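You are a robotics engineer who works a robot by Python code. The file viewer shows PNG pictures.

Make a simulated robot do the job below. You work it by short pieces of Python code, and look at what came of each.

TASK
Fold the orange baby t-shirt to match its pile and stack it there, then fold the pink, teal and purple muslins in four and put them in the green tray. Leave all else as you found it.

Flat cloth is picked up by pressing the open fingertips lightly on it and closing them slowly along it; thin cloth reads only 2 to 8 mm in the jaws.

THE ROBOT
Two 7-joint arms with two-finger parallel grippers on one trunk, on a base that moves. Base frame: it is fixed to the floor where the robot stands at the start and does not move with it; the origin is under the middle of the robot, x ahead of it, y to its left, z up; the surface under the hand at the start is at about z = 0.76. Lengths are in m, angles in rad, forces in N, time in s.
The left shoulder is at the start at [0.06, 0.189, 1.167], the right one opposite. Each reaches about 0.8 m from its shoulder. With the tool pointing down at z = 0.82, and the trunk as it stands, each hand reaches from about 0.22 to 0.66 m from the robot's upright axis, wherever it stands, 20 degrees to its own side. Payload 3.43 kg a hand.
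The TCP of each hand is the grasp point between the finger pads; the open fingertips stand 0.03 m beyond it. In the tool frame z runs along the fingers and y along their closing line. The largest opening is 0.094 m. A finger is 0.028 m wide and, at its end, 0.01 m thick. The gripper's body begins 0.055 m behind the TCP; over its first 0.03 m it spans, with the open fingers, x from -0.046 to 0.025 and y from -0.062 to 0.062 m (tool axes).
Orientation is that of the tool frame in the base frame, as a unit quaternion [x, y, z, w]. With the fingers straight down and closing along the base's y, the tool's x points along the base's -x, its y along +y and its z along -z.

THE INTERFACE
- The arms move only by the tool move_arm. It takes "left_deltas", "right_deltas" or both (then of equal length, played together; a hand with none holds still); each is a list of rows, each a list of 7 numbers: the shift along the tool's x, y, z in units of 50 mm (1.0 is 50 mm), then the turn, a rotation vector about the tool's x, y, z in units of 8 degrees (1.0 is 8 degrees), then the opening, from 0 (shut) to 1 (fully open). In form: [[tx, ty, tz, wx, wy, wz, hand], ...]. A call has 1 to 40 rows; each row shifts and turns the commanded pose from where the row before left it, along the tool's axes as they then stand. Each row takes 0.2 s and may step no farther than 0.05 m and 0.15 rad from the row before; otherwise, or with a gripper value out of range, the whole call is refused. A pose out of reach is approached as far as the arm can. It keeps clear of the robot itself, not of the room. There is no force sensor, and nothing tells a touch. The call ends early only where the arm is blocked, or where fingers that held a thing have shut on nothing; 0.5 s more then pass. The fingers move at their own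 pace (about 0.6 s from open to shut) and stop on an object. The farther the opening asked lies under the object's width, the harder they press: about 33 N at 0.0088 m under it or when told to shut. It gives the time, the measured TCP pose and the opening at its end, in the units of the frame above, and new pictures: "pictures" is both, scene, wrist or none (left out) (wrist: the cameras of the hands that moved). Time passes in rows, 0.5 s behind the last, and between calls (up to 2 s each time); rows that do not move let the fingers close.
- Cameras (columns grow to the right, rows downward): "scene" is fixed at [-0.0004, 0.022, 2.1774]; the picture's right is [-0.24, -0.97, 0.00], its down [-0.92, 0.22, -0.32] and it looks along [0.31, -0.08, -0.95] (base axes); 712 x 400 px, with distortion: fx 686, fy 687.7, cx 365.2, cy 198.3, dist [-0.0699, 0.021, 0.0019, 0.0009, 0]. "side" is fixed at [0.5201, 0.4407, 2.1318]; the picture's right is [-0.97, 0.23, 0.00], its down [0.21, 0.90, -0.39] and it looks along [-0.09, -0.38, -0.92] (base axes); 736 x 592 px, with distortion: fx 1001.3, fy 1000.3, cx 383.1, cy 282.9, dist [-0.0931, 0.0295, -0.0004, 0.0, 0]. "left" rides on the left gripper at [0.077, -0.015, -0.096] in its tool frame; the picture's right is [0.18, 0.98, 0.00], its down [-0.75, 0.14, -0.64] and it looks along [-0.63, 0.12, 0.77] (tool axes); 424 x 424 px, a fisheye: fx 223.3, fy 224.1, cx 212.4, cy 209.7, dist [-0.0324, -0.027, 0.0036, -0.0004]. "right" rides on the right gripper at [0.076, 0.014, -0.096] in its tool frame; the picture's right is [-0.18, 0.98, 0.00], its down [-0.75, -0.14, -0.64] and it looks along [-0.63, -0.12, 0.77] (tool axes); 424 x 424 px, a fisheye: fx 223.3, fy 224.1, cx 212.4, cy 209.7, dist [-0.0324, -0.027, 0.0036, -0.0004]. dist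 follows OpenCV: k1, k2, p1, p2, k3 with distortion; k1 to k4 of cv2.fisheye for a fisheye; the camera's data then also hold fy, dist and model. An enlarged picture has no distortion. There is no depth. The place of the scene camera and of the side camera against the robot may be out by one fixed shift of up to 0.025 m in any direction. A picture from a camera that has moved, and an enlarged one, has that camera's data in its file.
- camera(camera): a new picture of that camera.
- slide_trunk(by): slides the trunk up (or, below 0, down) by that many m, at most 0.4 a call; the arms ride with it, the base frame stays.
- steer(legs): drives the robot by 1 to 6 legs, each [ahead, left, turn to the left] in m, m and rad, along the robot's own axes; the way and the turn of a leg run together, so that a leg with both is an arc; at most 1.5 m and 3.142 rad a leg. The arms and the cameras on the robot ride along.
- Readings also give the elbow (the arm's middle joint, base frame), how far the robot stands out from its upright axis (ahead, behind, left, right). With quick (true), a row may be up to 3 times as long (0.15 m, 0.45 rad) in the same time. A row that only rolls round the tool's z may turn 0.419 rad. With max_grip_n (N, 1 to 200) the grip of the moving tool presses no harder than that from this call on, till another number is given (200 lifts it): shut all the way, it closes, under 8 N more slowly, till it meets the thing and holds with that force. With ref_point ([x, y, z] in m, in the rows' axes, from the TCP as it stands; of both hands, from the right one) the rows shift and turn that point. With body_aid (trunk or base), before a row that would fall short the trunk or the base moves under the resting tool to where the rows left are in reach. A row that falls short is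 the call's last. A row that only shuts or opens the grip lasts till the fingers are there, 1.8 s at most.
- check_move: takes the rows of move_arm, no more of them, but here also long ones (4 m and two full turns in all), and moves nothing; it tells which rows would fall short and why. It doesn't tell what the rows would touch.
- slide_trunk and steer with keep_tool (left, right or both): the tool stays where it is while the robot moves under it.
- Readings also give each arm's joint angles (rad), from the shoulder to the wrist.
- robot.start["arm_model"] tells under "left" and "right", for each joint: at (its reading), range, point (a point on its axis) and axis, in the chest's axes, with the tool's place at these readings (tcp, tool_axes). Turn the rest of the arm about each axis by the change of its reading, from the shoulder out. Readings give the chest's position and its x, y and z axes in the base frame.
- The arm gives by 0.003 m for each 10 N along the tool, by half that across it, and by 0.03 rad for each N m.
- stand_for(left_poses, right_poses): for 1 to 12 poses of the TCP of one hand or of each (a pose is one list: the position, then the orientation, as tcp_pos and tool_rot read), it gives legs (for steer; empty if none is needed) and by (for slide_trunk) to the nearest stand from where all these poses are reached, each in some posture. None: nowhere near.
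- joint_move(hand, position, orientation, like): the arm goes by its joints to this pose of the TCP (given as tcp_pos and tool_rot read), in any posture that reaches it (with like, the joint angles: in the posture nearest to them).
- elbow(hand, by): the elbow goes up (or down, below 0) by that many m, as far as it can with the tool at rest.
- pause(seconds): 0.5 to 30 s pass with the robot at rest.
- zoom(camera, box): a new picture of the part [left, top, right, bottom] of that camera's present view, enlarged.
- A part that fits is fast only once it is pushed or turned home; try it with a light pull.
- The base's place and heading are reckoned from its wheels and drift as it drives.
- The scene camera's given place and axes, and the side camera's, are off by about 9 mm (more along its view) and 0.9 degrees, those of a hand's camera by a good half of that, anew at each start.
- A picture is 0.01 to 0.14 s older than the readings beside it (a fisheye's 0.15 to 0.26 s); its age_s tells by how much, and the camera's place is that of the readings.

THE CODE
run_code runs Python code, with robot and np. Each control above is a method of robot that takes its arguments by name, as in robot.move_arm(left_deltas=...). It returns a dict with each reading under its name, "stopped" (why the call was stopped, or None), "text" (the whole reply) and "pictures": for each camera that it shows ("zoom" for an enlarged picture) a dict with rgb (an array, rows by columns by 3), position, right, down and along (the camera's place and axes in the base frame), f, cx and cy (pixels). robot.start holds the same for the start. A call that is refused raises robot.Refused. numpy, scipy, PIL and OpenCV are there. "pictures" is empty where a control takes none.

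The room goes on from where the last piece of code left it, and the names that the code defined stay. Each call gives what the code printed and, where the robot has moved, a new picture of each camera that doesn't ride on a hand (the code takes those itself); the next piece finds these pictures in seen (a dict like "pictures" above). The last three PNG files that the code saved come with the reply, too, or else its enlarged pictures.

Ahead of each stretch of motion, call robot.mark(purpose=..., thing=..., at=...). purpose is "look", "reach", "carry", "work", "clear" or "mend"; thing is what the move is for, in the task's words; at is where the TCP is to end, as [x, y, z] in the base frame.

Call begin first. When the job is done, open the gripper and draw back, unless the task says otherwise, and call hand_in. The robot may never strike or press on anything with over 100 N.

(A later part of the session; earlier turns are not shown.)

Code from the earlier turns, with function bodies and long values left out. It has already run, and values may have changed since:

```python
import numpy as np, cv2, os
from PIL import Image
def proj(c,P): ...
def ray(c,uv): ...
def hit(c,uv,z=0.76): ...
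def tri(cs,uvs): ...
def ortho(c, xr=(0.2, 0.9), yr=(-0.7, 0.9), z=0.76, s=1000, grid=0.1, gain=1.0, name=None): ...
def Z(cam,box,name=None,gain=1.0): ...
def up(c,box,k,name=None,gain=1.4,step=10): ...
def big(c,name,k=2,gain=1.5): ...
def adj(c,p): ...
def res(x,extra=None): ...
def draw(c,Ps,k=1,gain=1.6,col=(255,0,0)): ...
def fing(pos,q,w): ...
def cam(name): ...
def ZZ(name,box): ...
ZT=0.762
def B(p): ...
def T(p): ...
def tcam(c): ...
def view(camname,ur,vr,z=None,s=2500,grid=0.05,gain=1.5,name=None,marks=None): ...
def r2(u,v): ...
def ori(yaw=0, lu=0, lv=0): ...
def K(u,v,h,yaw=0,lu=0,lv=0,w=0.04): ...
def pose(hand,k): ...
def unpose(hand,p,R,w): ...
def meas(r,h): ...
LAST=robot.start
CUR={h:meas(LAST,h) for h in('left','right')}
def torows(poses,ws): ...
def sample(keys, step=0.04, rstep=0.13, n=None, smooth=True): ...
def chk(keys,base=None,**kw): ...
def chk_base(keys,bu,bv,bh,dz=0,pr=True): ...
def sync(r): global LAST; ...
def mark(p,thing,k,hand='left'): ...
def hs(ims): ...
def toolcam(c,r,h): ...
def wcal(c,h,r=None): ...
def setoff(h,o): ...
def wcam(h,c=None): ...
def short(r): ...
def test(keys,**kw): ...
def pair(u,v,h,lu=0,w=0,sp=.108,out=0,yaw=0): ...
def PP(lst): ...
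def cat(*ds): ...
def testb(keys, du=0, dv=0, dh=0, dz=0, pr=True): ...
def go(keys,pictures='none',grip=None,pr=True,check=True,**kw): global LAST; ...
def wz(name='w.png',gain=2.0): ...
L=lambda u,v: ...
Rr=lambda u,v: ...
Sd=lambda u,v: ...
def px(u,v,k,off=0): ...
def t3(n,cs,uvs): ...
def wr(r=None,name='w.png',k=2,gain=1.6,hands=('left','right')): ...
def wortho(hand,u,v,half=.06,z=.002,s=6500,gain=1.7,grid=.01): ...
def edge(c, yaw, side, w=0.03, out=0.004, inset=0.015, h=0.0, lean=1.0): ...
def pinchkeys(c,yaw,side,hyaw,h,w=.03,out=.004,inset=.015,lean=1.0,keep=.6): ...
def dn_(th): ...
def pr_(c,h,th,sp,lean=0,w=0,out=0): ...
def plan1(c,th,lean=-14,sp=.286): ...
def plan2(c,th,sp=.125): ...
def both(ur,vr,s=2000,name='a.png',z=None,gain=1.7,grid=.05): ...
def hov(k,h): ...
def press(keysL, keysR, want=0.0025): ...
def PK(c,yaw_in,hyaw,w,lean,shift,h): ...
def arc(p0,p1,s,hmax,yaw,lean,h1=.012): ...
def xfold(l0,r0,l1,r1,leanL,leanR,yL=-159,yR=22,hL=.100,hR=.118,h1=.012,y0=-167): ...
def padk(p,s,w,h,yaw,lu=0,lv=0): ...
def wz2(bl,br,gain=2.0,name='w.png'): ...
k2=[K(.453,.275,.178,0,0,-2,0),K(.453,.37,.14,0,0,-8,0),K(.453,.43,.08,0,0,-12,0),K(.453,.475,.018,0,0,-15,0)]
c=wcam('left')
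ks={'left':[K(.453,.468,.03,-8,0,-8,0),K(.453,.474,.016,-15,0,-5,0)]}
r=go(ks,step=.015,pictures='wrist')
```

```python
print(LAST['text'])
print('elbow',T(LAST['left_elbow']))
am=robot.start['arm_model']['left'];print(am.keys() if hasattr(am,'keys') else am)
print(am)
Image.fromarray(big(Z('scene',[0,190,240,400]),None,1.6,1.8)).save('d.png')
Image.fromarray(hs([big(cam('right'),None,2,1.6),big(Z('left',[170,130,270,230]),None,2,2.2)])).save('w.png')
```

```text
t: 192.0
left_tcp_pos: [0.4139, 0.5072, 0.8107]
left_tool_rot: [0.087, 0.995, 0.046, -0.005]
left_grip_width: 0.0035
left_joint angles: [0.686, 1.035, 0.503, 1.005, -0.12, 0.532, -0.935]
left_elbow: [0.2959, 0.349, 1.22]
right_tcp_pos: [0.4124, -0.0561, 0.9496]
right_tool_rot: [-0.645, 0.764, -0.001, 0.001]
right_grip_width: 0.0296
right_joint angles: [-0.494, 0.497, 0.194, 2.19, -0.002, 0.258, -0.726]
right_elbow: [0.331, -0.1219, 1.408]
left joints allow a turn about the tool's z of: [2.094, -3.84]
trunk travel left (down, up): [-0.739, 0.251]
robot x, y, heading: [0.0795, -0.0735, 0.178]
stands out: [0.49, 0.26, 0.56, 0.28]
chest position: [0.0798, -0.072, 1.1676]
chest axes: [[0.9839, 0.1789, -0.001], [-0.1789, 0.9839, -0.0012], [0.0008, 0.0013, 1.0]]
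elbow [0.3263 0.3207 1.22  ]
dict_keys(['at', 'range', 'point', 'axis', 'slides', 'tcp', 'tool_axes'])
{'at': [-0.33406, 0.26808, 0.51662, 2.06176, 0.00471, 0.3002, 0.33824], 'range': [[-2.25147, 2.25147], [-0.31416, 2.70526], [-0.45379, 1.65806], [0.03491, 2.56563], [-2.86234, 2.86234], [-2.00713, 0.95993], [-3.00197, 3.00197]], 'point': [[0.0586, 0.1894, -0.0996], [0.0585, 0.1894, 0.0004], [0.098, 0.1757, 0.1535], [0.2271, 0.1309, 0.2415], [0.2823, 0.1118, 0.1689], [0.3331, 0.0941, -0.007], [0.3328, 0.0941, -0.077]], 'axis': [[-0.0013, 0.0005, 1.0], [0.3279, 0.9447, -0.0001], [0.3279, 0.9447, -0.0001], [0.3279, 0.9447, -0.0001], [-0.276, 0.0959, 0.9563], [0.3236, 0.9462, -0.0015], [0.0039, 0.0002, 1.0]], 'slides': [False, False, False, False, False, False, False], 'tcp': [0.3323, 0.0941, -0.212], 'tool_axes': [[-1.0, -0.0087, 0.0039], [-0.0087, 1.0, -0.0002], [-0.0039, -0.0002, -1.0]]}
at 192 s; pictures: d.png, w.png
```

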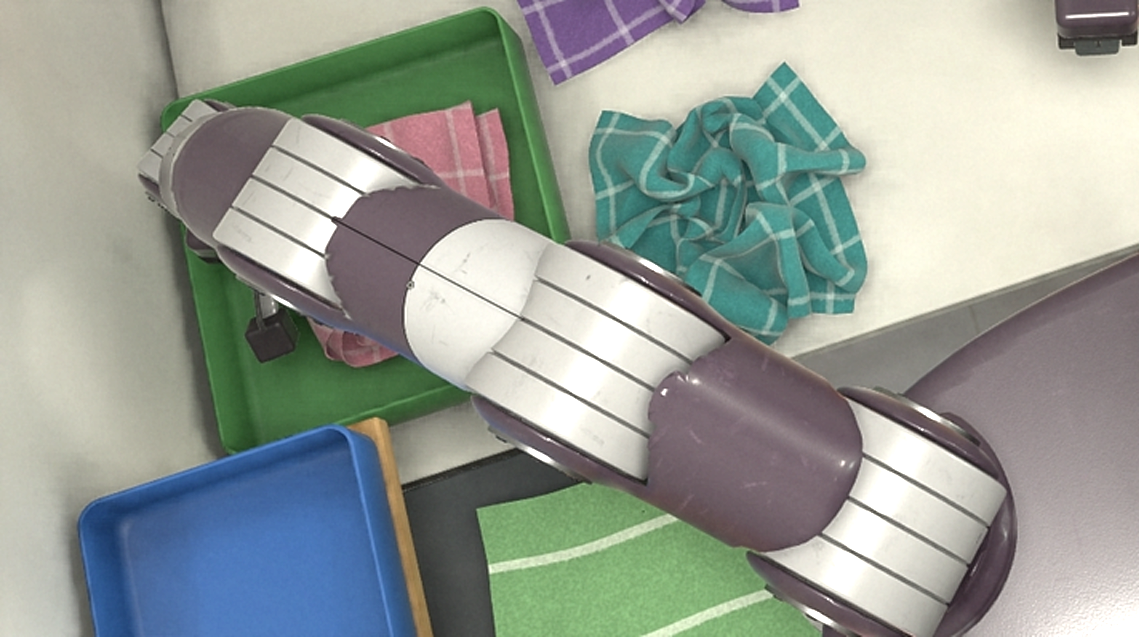

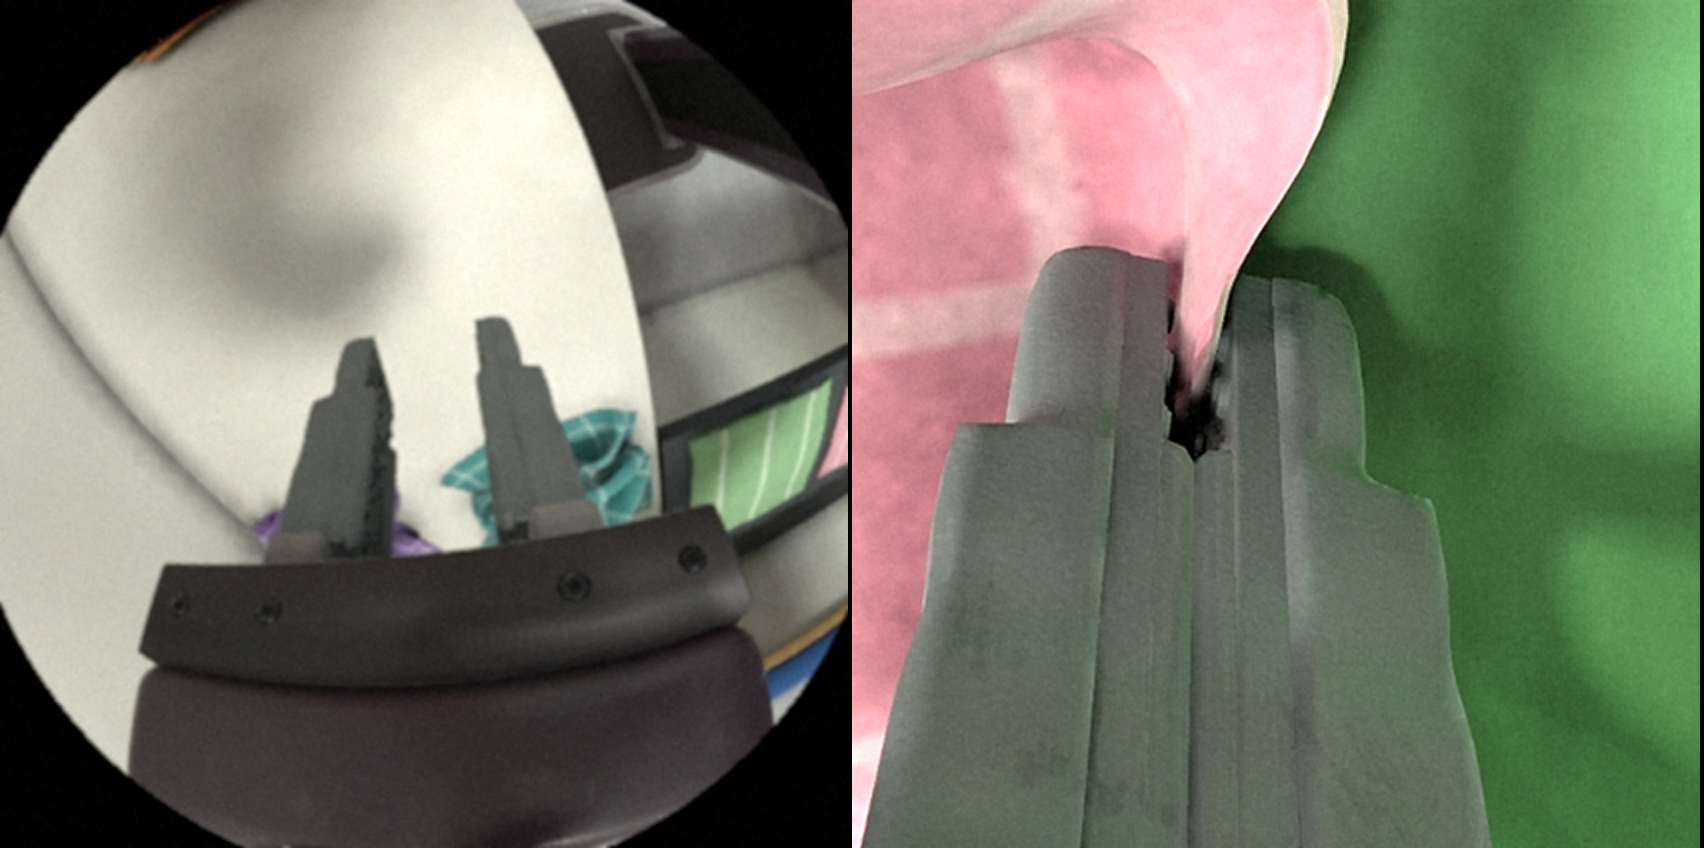

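```python
ks={'left':[K(.453,.476,.0215,-15,0,-7,0),K(.455,.488,.029,-10,0,-14,.034),K(.45,.485,.06,-5,0,-16,.04)]}
mark('clear','pink muslin',ks['left'][-1])
r=go(ks,n=[1,3,3],pictures='wrist')
Image.fromarray(hs([big(cam('left'),None,2,1.6),big(Z('left',[90,70,290,270]),None,2,1.6)])).save('w.png')
Image.fromarray(big(Z('scene',[30,160,250,350]),None,1.6,1.8)).save('d.png')
```

```text
left 7 rows; meas [  0.4495   0.4839   0.0609  -4.8528   0.0786 -16.1662   0.0398] err mm [-0.5 -1.1  0.9]
at 194 s; pictures: scene, side, w.png, d.png
```

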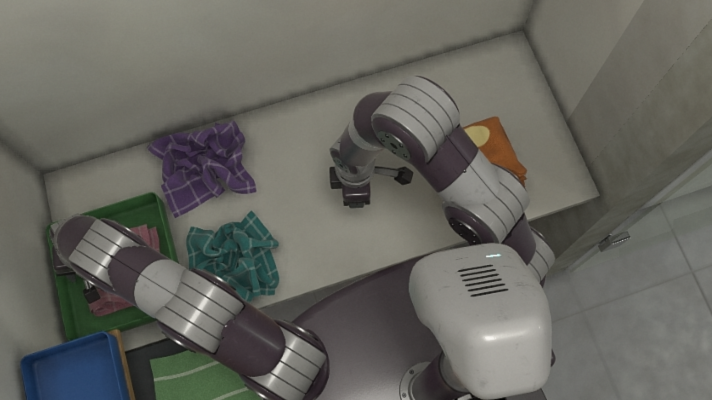

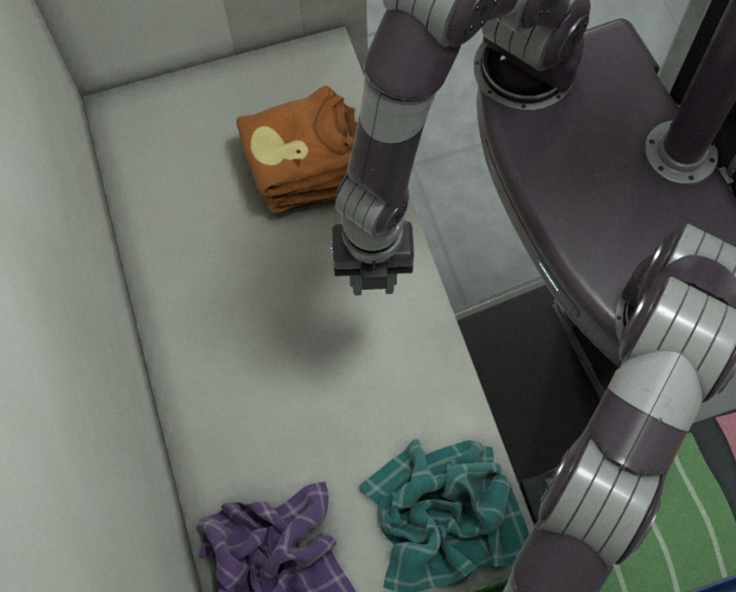

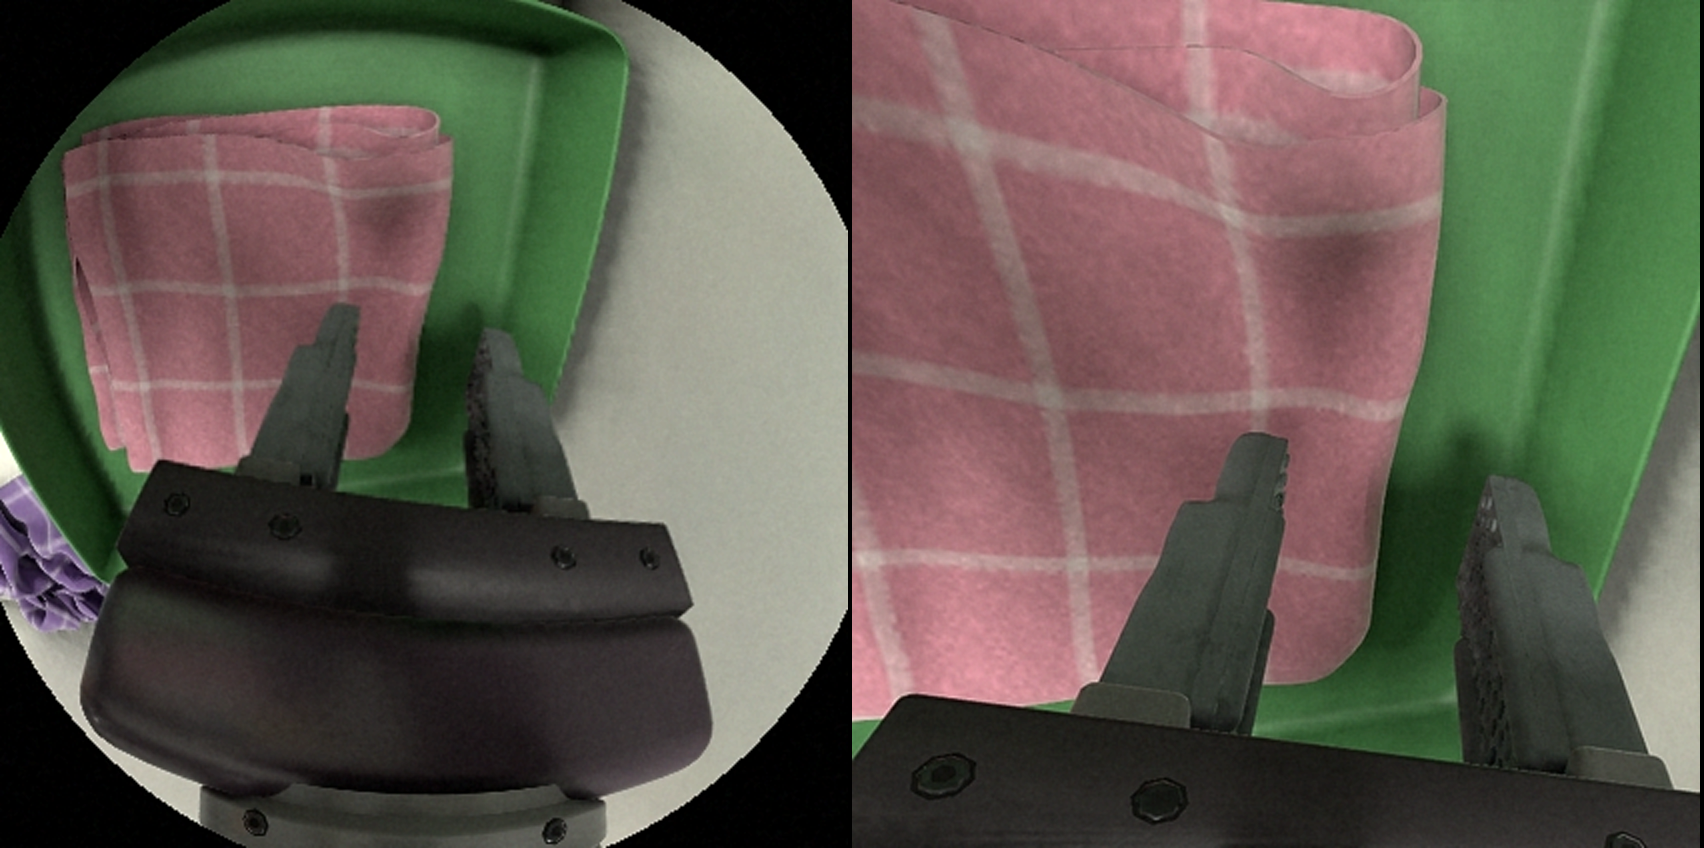

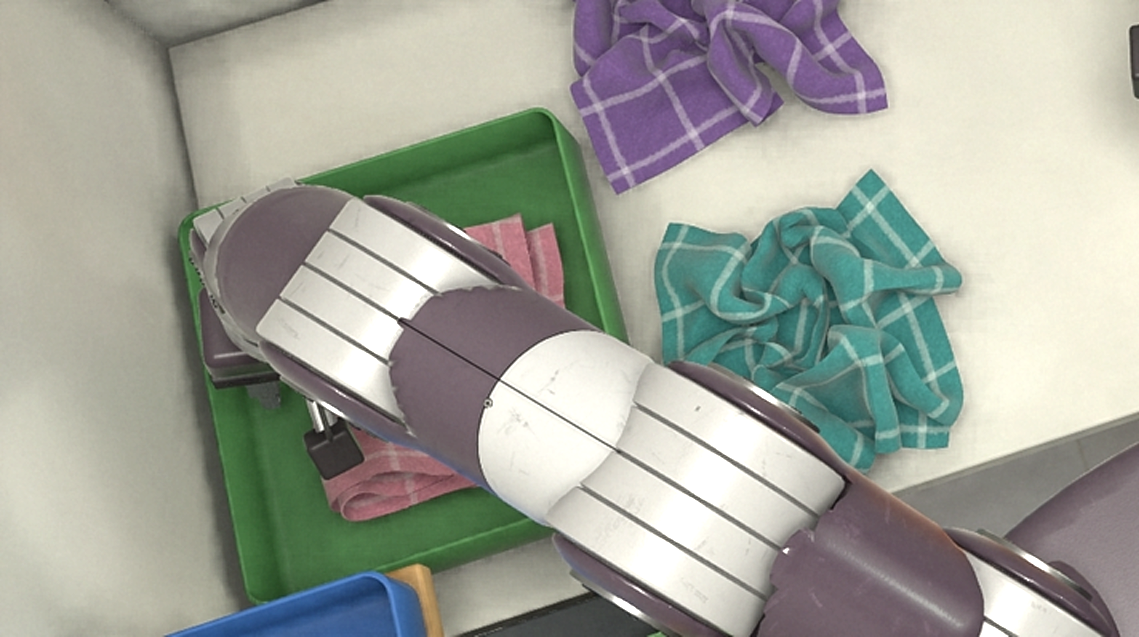

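```python
a,zs1=view('side',(.38,.54),(.07,.31),s=4000,gain=2.2,grid=.02);Image.fromarray(a).save('a.png')
b,zs2=view('scene',(.38,.54),(.07,.31),s=4000,gain=2.0,grid=.02);Image.fromarray(b).save('b.png')
```

```text
at 194 s; pictures: a.png, b.png
```

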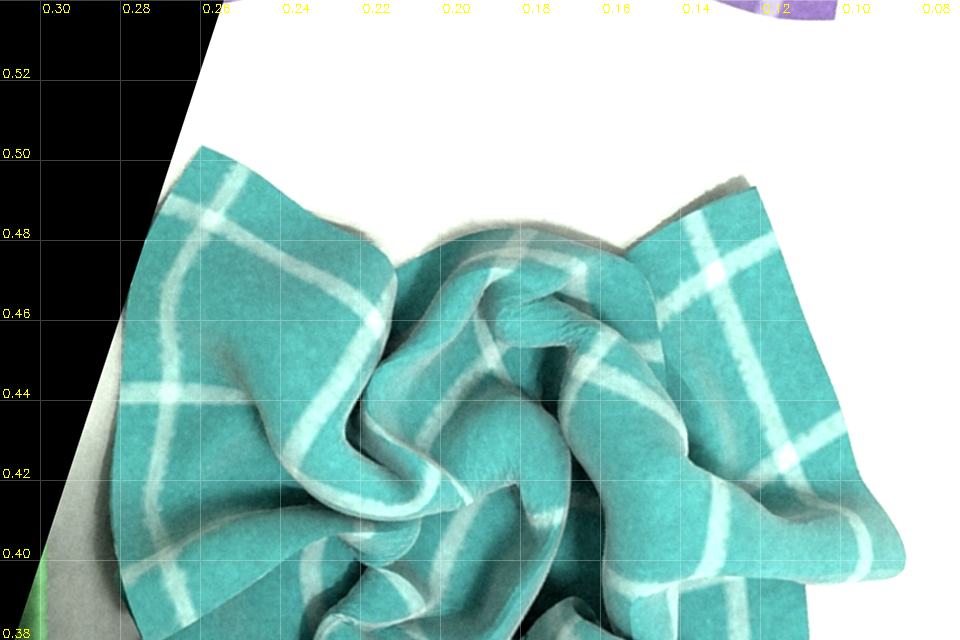

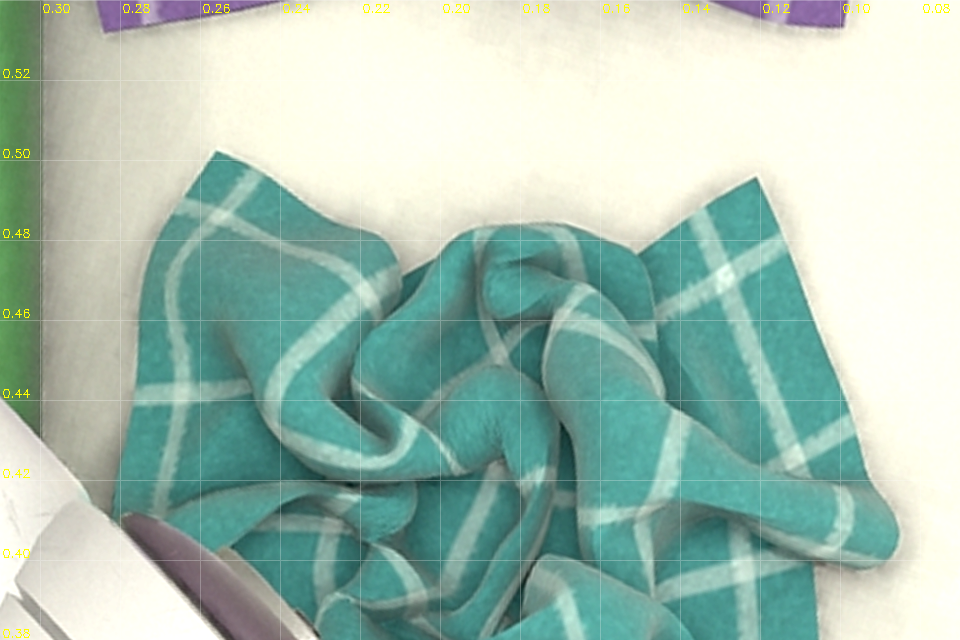

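```python
pL=pinchkeys((.499,.258),153,-1,-115,.0005);pR=pinchkeys((.491,.121),200,1,108,-.003)
hl=hov(pL[0],.035);hr=hov(pR[0],.035);print(hl,hr)
ks={'left':[K(.452,.45,.115,-15,0,-12,.036),K(.465,.36,.13,-60,0,-4,.03),K(.48,.275,.09,-105,0,0,.03),hl],
    'right':[K(.41,-.06,.155,80,0,0,.03),K(.44,.02,.13,92,0,0,.03),K(.47,.105,.085,104,0,0,.03),hr]}
ok=test(cat(ks,{'left':[pL[1]],'right':[pR[1]]}));print(ok)
if ok:
    mark('reach','teal muslin',pL[1])
    r=go(ks,rstep=.14)
    Image.fromarray(hs([wortho('left',.49,.25,.05,s=7000),wortho('right',.48,.13,.05,s=7000)])).save('a.png')
    Image.fromarray(big(Z('scene',[30,160,250,350]),None,1.6,1.8)).save('d.png')
```

```text
[   0.4824    0.2496    0.035  -115.        0.891    -0.454     0.03  ] [  0.4755   0.1313   0.035  108.       0.9397   0.342    0.03  ]
True
left 16 rows; meas [   0.483     0.2496    0.0361 -114.8969    0.9688   -0.7637    0.0316] err mm [0.6 0.  1.1]
right 16 rows; meas [  0.4762   0.1303   0.0348 107.6424   1.0209   0.3558   0.0296] err mm [ 0.7 -1.1 -0.2]
at 198 s; pictures: scene, side, a.png, d.png
```

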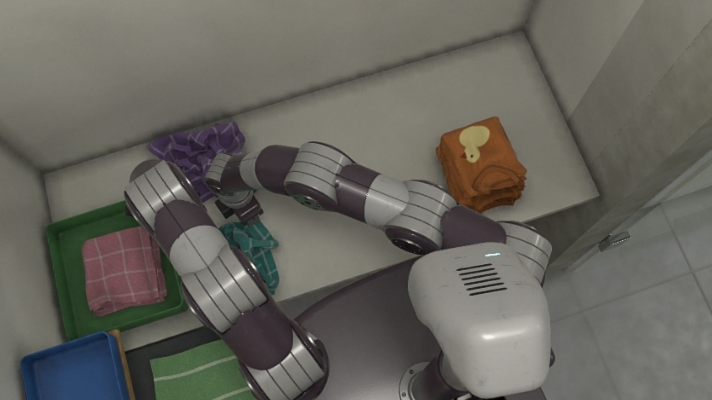

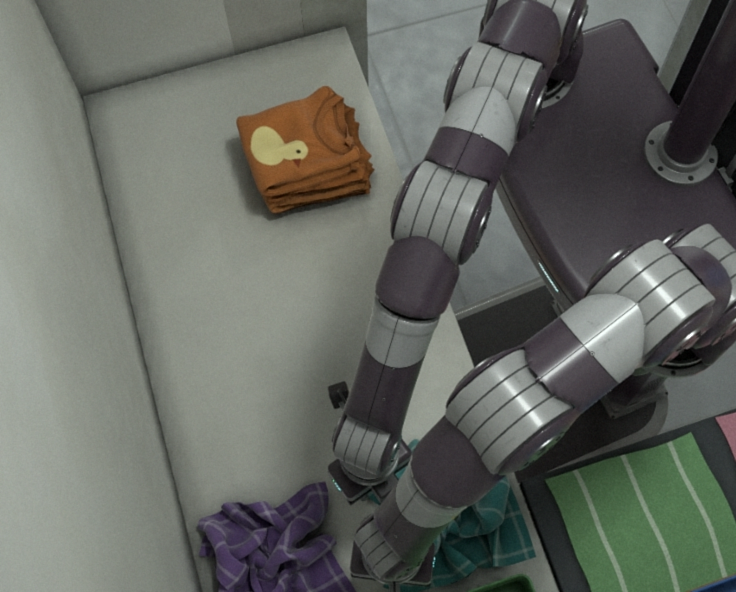

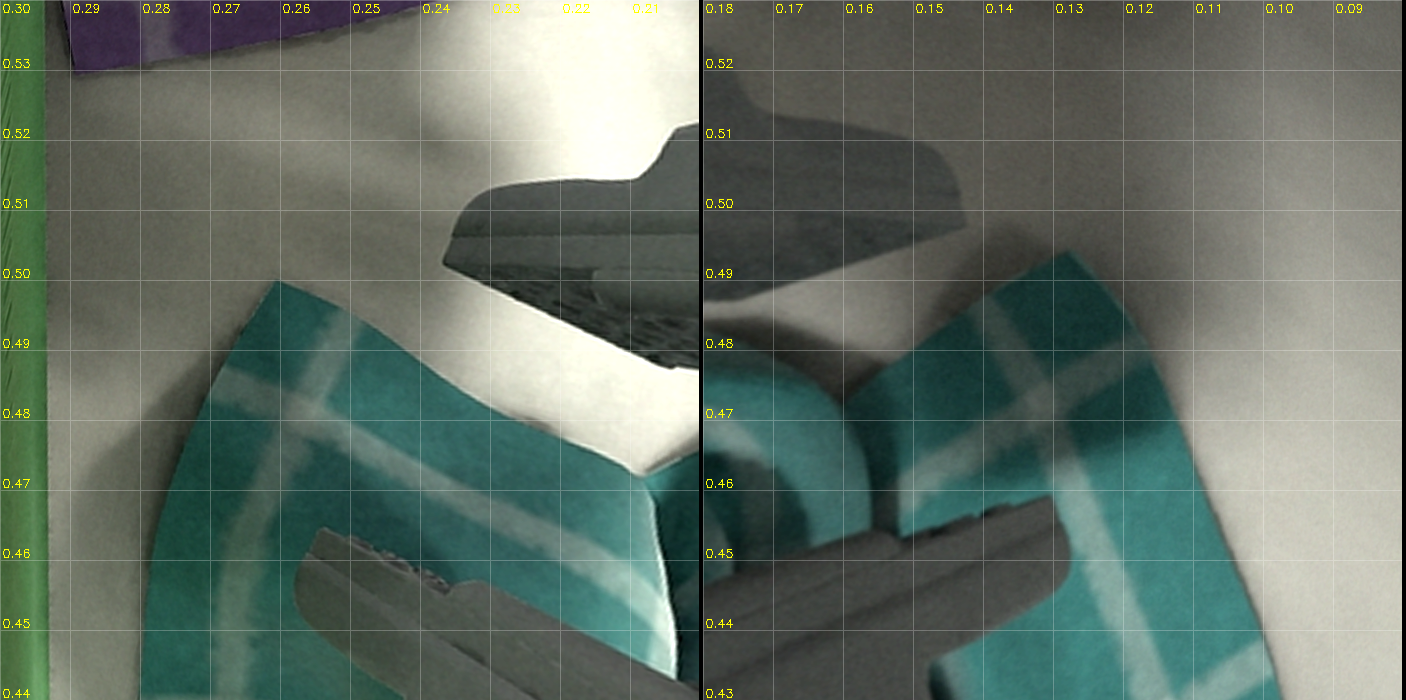

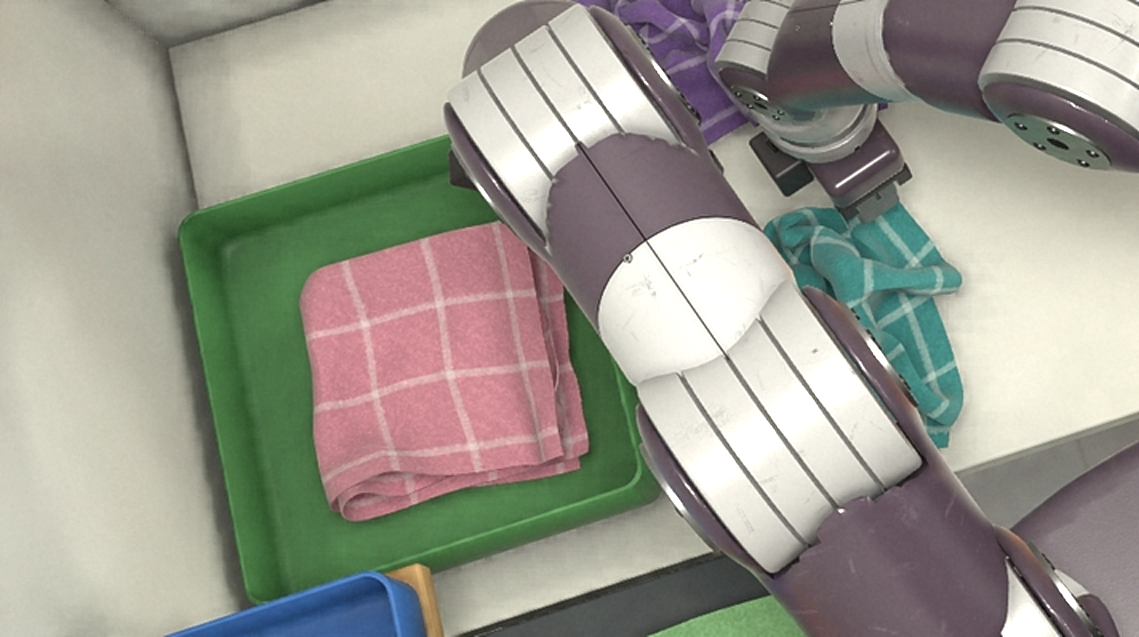

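```python
pL=pinchkeys((.500,.2605),153,-1,-116,.0005);pR=pinchkeys((.495,.125),205,1,112,-.003,inset=.0135)
mark('reach','teal muslin',pL[2])
r=go({'left':[pL[0],pL[1]],'right':[pR[0],pR[1]]},n=[2,2])
wz()
```

```text
left 4 rows; meas [   0.484     0.2519    0.0029 -115.8821    1.2612   -0.6029    0.0281] err mm [ 0.6 -0.3  2.4]
right 4 rows; meas [  0.4798   0.1315  -0.0011 111.8703   0.8231   0.53     0.0296] err mm [ 0.5 -1.   1.9]
at 200 s; pictures: scene, side, w.png
```

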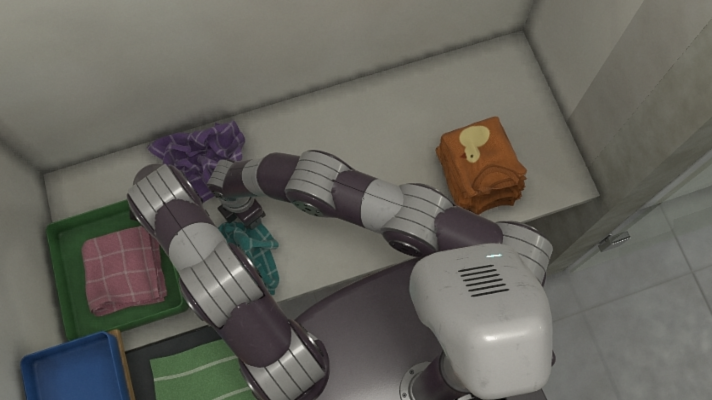

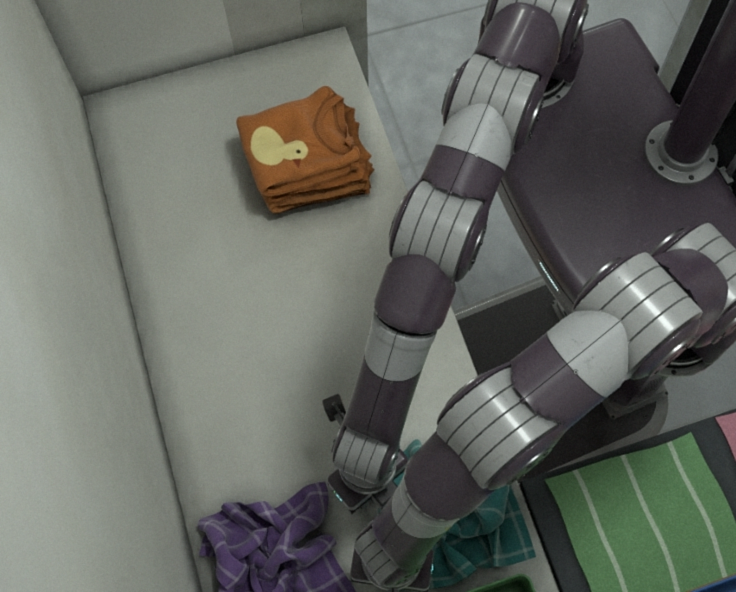

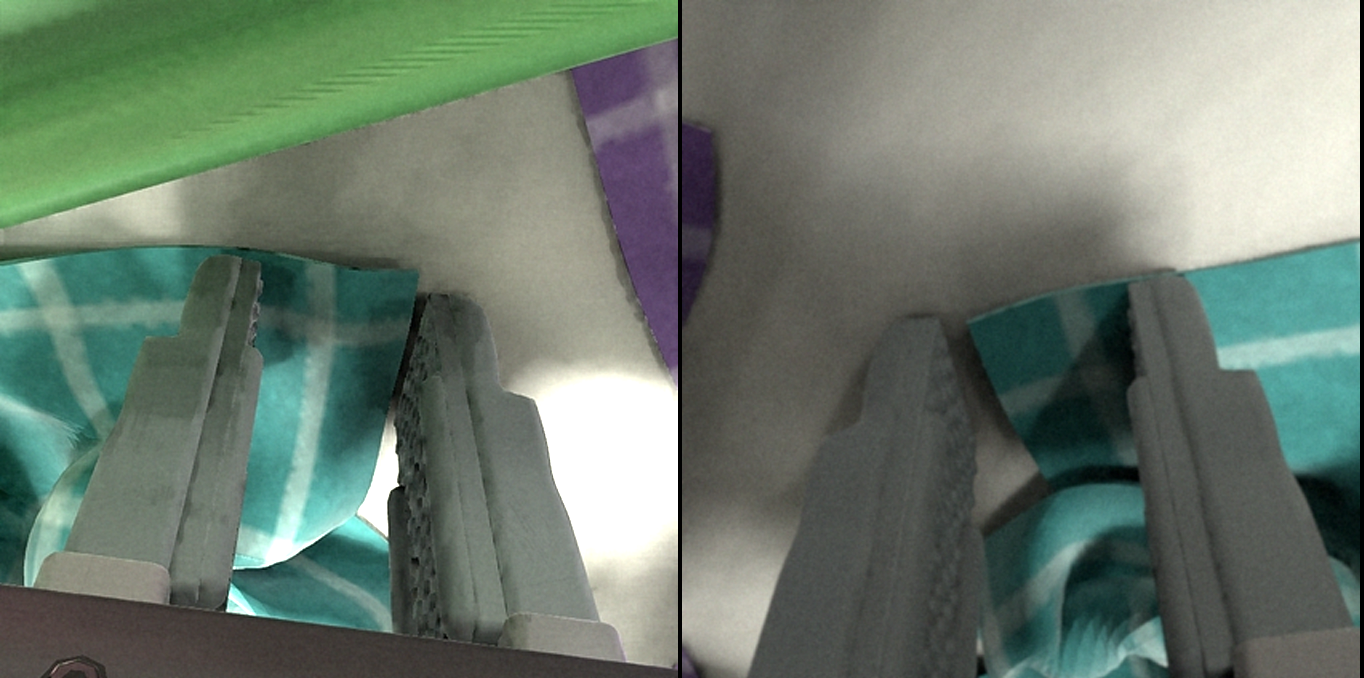

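```python
r=press(pL,pR)
print(r['left_grip_width'],r['right_grip_width'])
wz()
```

```text
left 7 rows; meas [   0.4767    0.2563    0.0033 -115.8821    0.9492   -0.5161    0.0023] err mm [1.4 0.1 2.9]
right 7 rows; meas [  0.4734   0.1289  -0.0009 111.7726   0.5493   0.1618   0.0059] err mm [2.2 0.1 2.7]
0.0023 0.0059
at 201 s; pictures: scene, side, w.png
```

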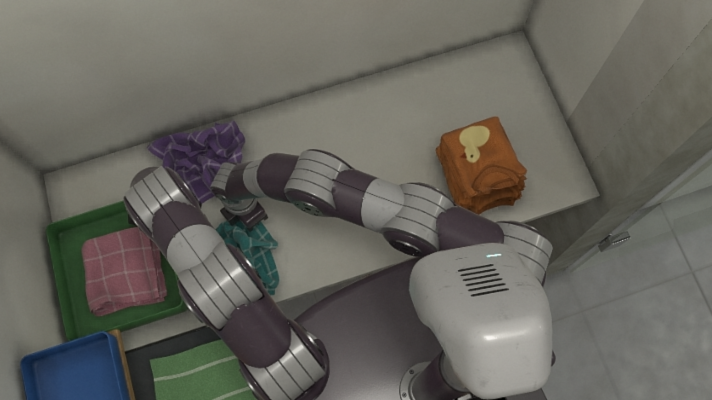

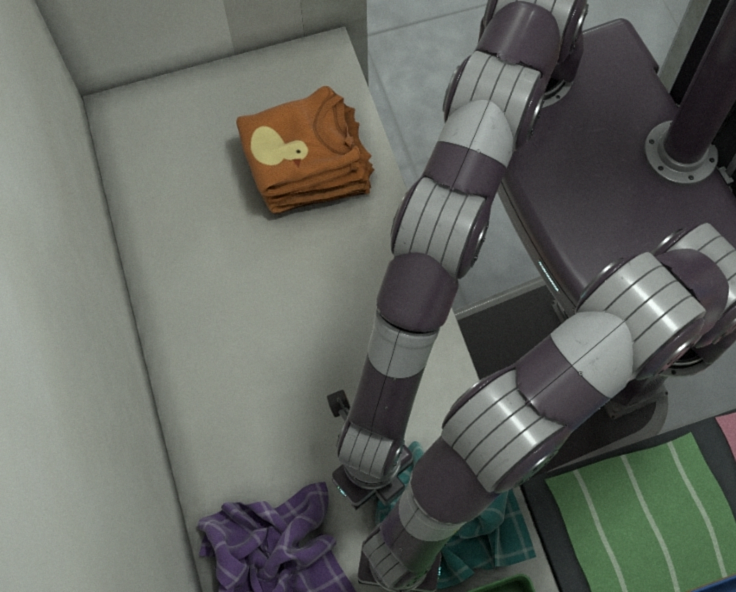

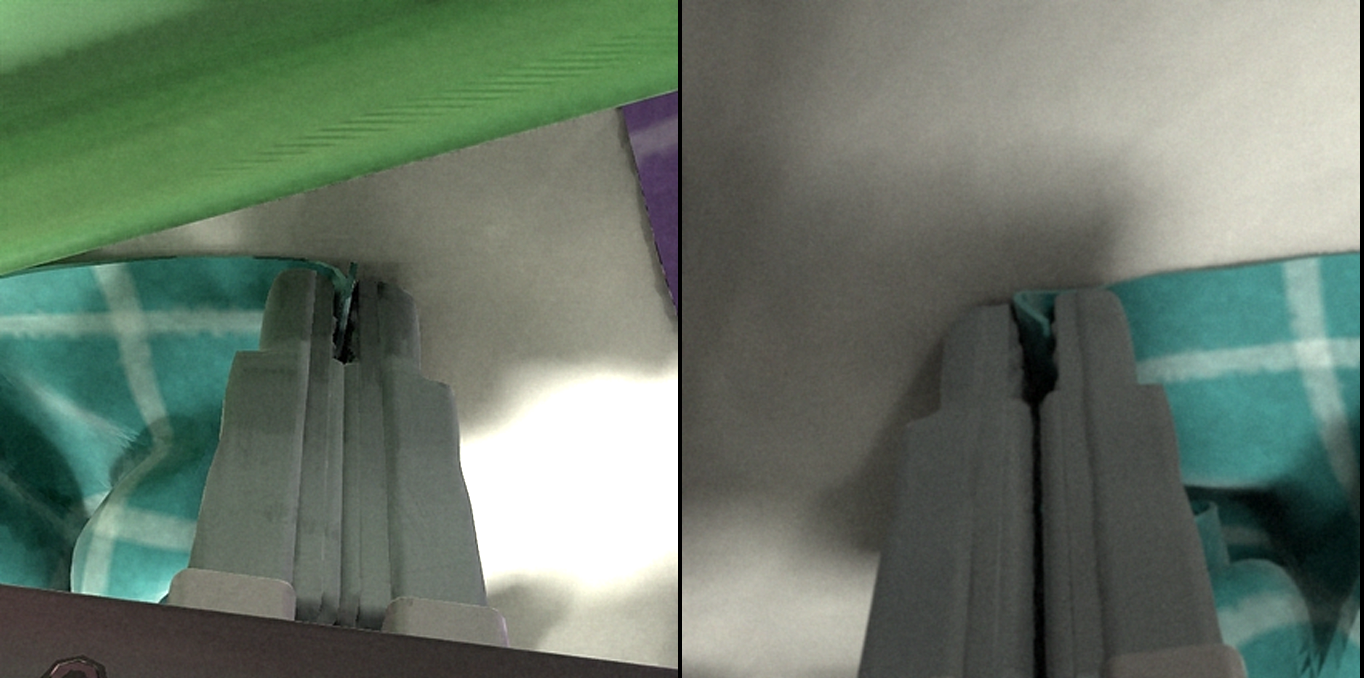

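```python
cT=np.array([.46,-.04]);thT=23
d,n=dn_(thT)
up_,lay,back=plan1(cT,thT)
top=(up_['left'][-1],up_['right'][-1]);print(top)
up2={'left':[K(.472,.252,.05,-110,0,0,0),K(.465,.21,.15,-92,-4,-2,0),K(.472,.155,.25,-75,-10,-4,0),top[0]],
     'right':[K(.472,.105,.05,110,0,0,0),K(.495,-.01,.15,107,-4,-2,0),K(.555,-.105,.25,110,-10,-4,0),top[1]]}
for a,b in zip(up2['left'],up2['right']): print(np.linalg.norm(a[:3]-b[:3]))
ok=test(cat(up2,lay,back));print(ok)
if ok:
    mark('work','teal muslin',top[0])
    r=go(up2,step=.035,pictures='wrist');print(r['left_grip_width'],r['right_grip_width'])
    wr(r)
    Image.fromarray(big(Z('side',[130,230,480,540]),None,1.5,2.2)).save('d.png')
```

```text
(array([  0.4824,   0.1248,   0.312 , -67.    , -12.8871,  -5.4702,   0.    ]), array([  0.5941,  -0.1384,   0.312 , 113.    , -12.8871,  -5.4702,   0.    ]))
0.14700000000000002
0.22203603311174516
0.2729267300943607
0.286
True
STOPPED 15 rows ['stopped in row 3 (right hand): the held thing left the tool; the commanded pose is now the measured one']
left [   0.4713    0.2488    0.0666 -107.3792   -0.0635   -0.3179    0.0023]
right [  0.4743   0.0912   0.0662 109.2951  -0.3018  -0.2006   0.    ]
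Traceback (most recent call last):
  File "code111", line 11, in <module>
    r=go(up2,step=.035,pictures='wrist');print(r['left_grip_width'],r['right_grip_width'])
  File "code32", line 18, in go
    raise RuntimeError('stopped')
RuntimeError: stopped
at 202 s; pictures: scene, side
```

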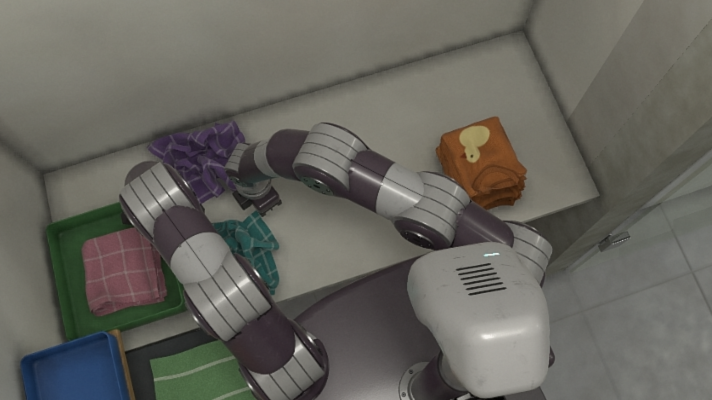

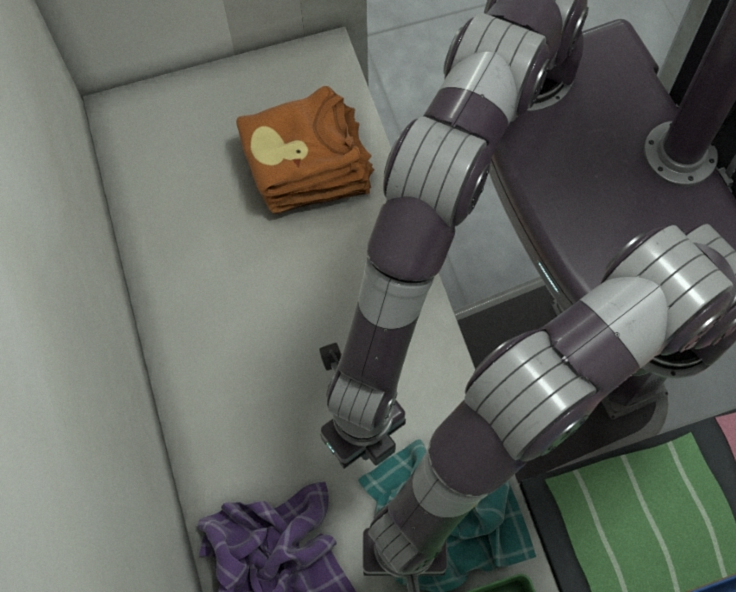

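```python
Image.fromarray(hs([big(cam('left'),None,2,1.6),big(cam('right'),None,2,1.6)])).save('w.png')
a,zs1=view('side',(.38,.54),(.05,.24),s=4000,gain=2.2,grid=.02)
Image.fromarray(hs([a,wortho('right',.46,.13,.08,s=4000,grid=.02),view('scene',(.38,.54),(.07,.20),s=4000,gain=2.0,grid=.02)[0]])).save('a.png')
```

```text
at 202 s; pictures: w.png, a.png
```

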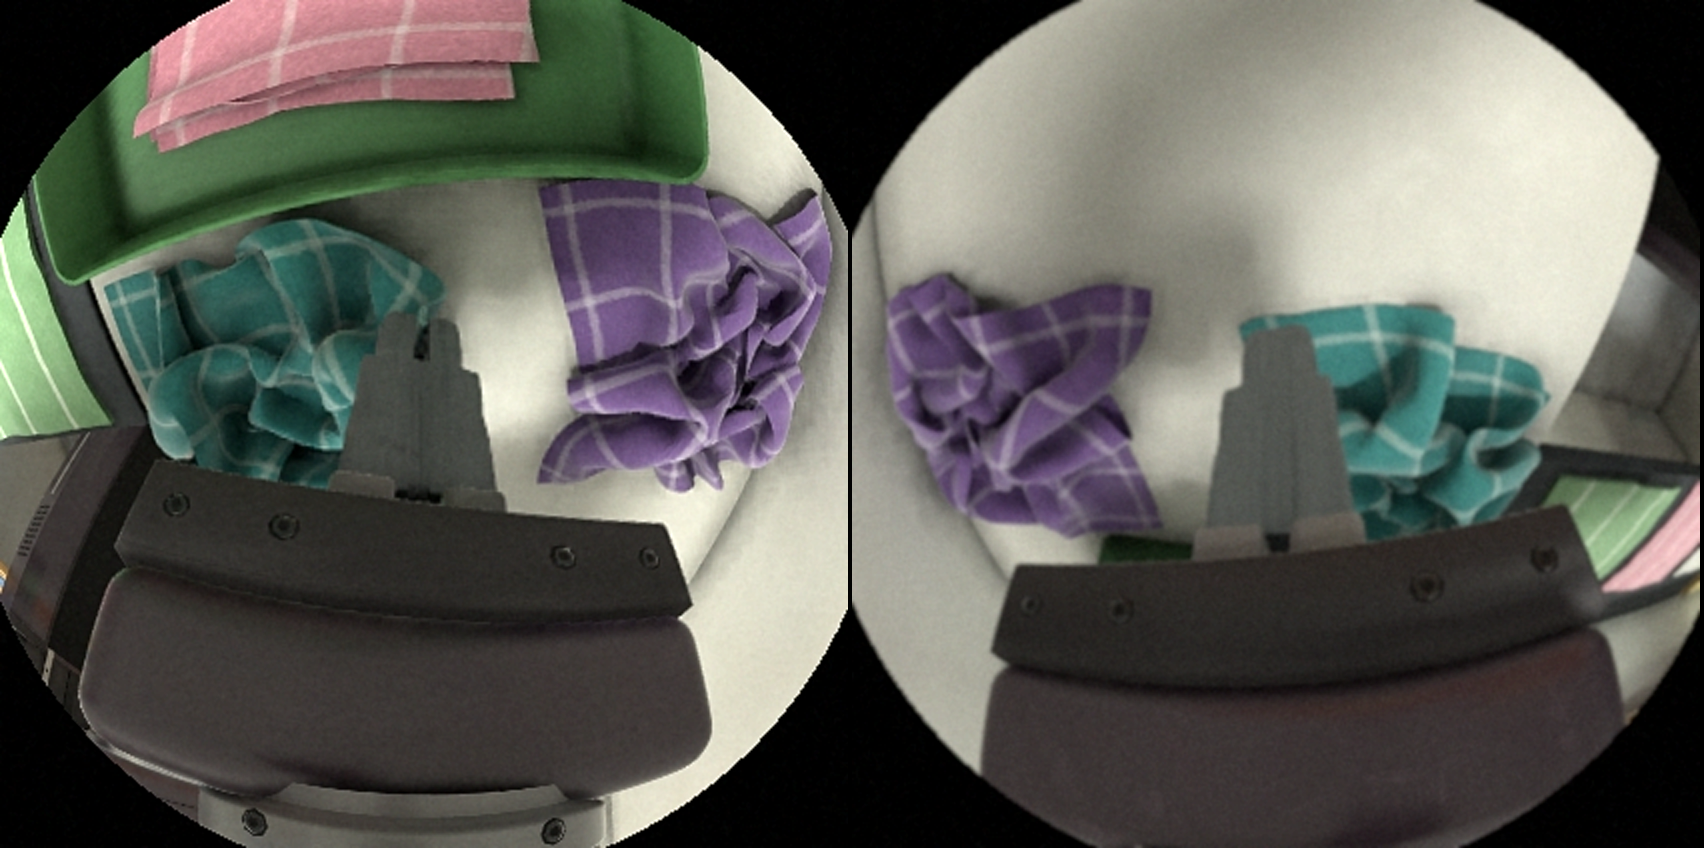

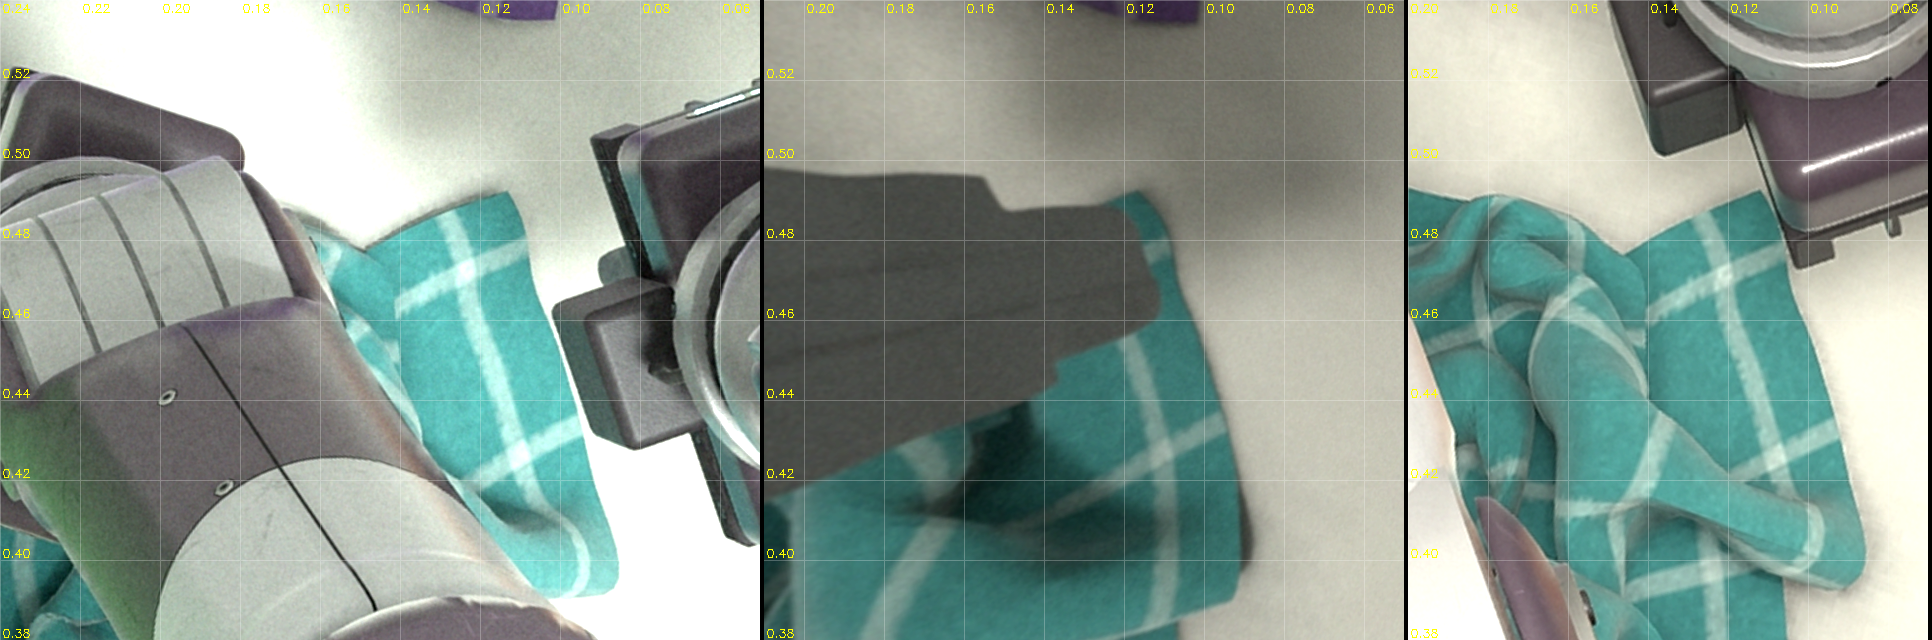

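```python
pR=pinchkeys((.4935,.117),202,1,111,-.0035,w=.036,inset=.017,out=.003)
CUR['left'][6]=0
mark('mend','teal muslin',pR[1],'right')
a=hov(pR[0],.03)
r=go({'right':[a,pR[1]]},n=[3,3])
wz()
```

```text
right 6 rows; meas [  0.4734   0.1271  -0.0012 111.0444   0.9186   0.4551   0.0363] err mm [ 0.1 -0.1  2.3]
at 204 s; pictures: scene, side, w.png
```

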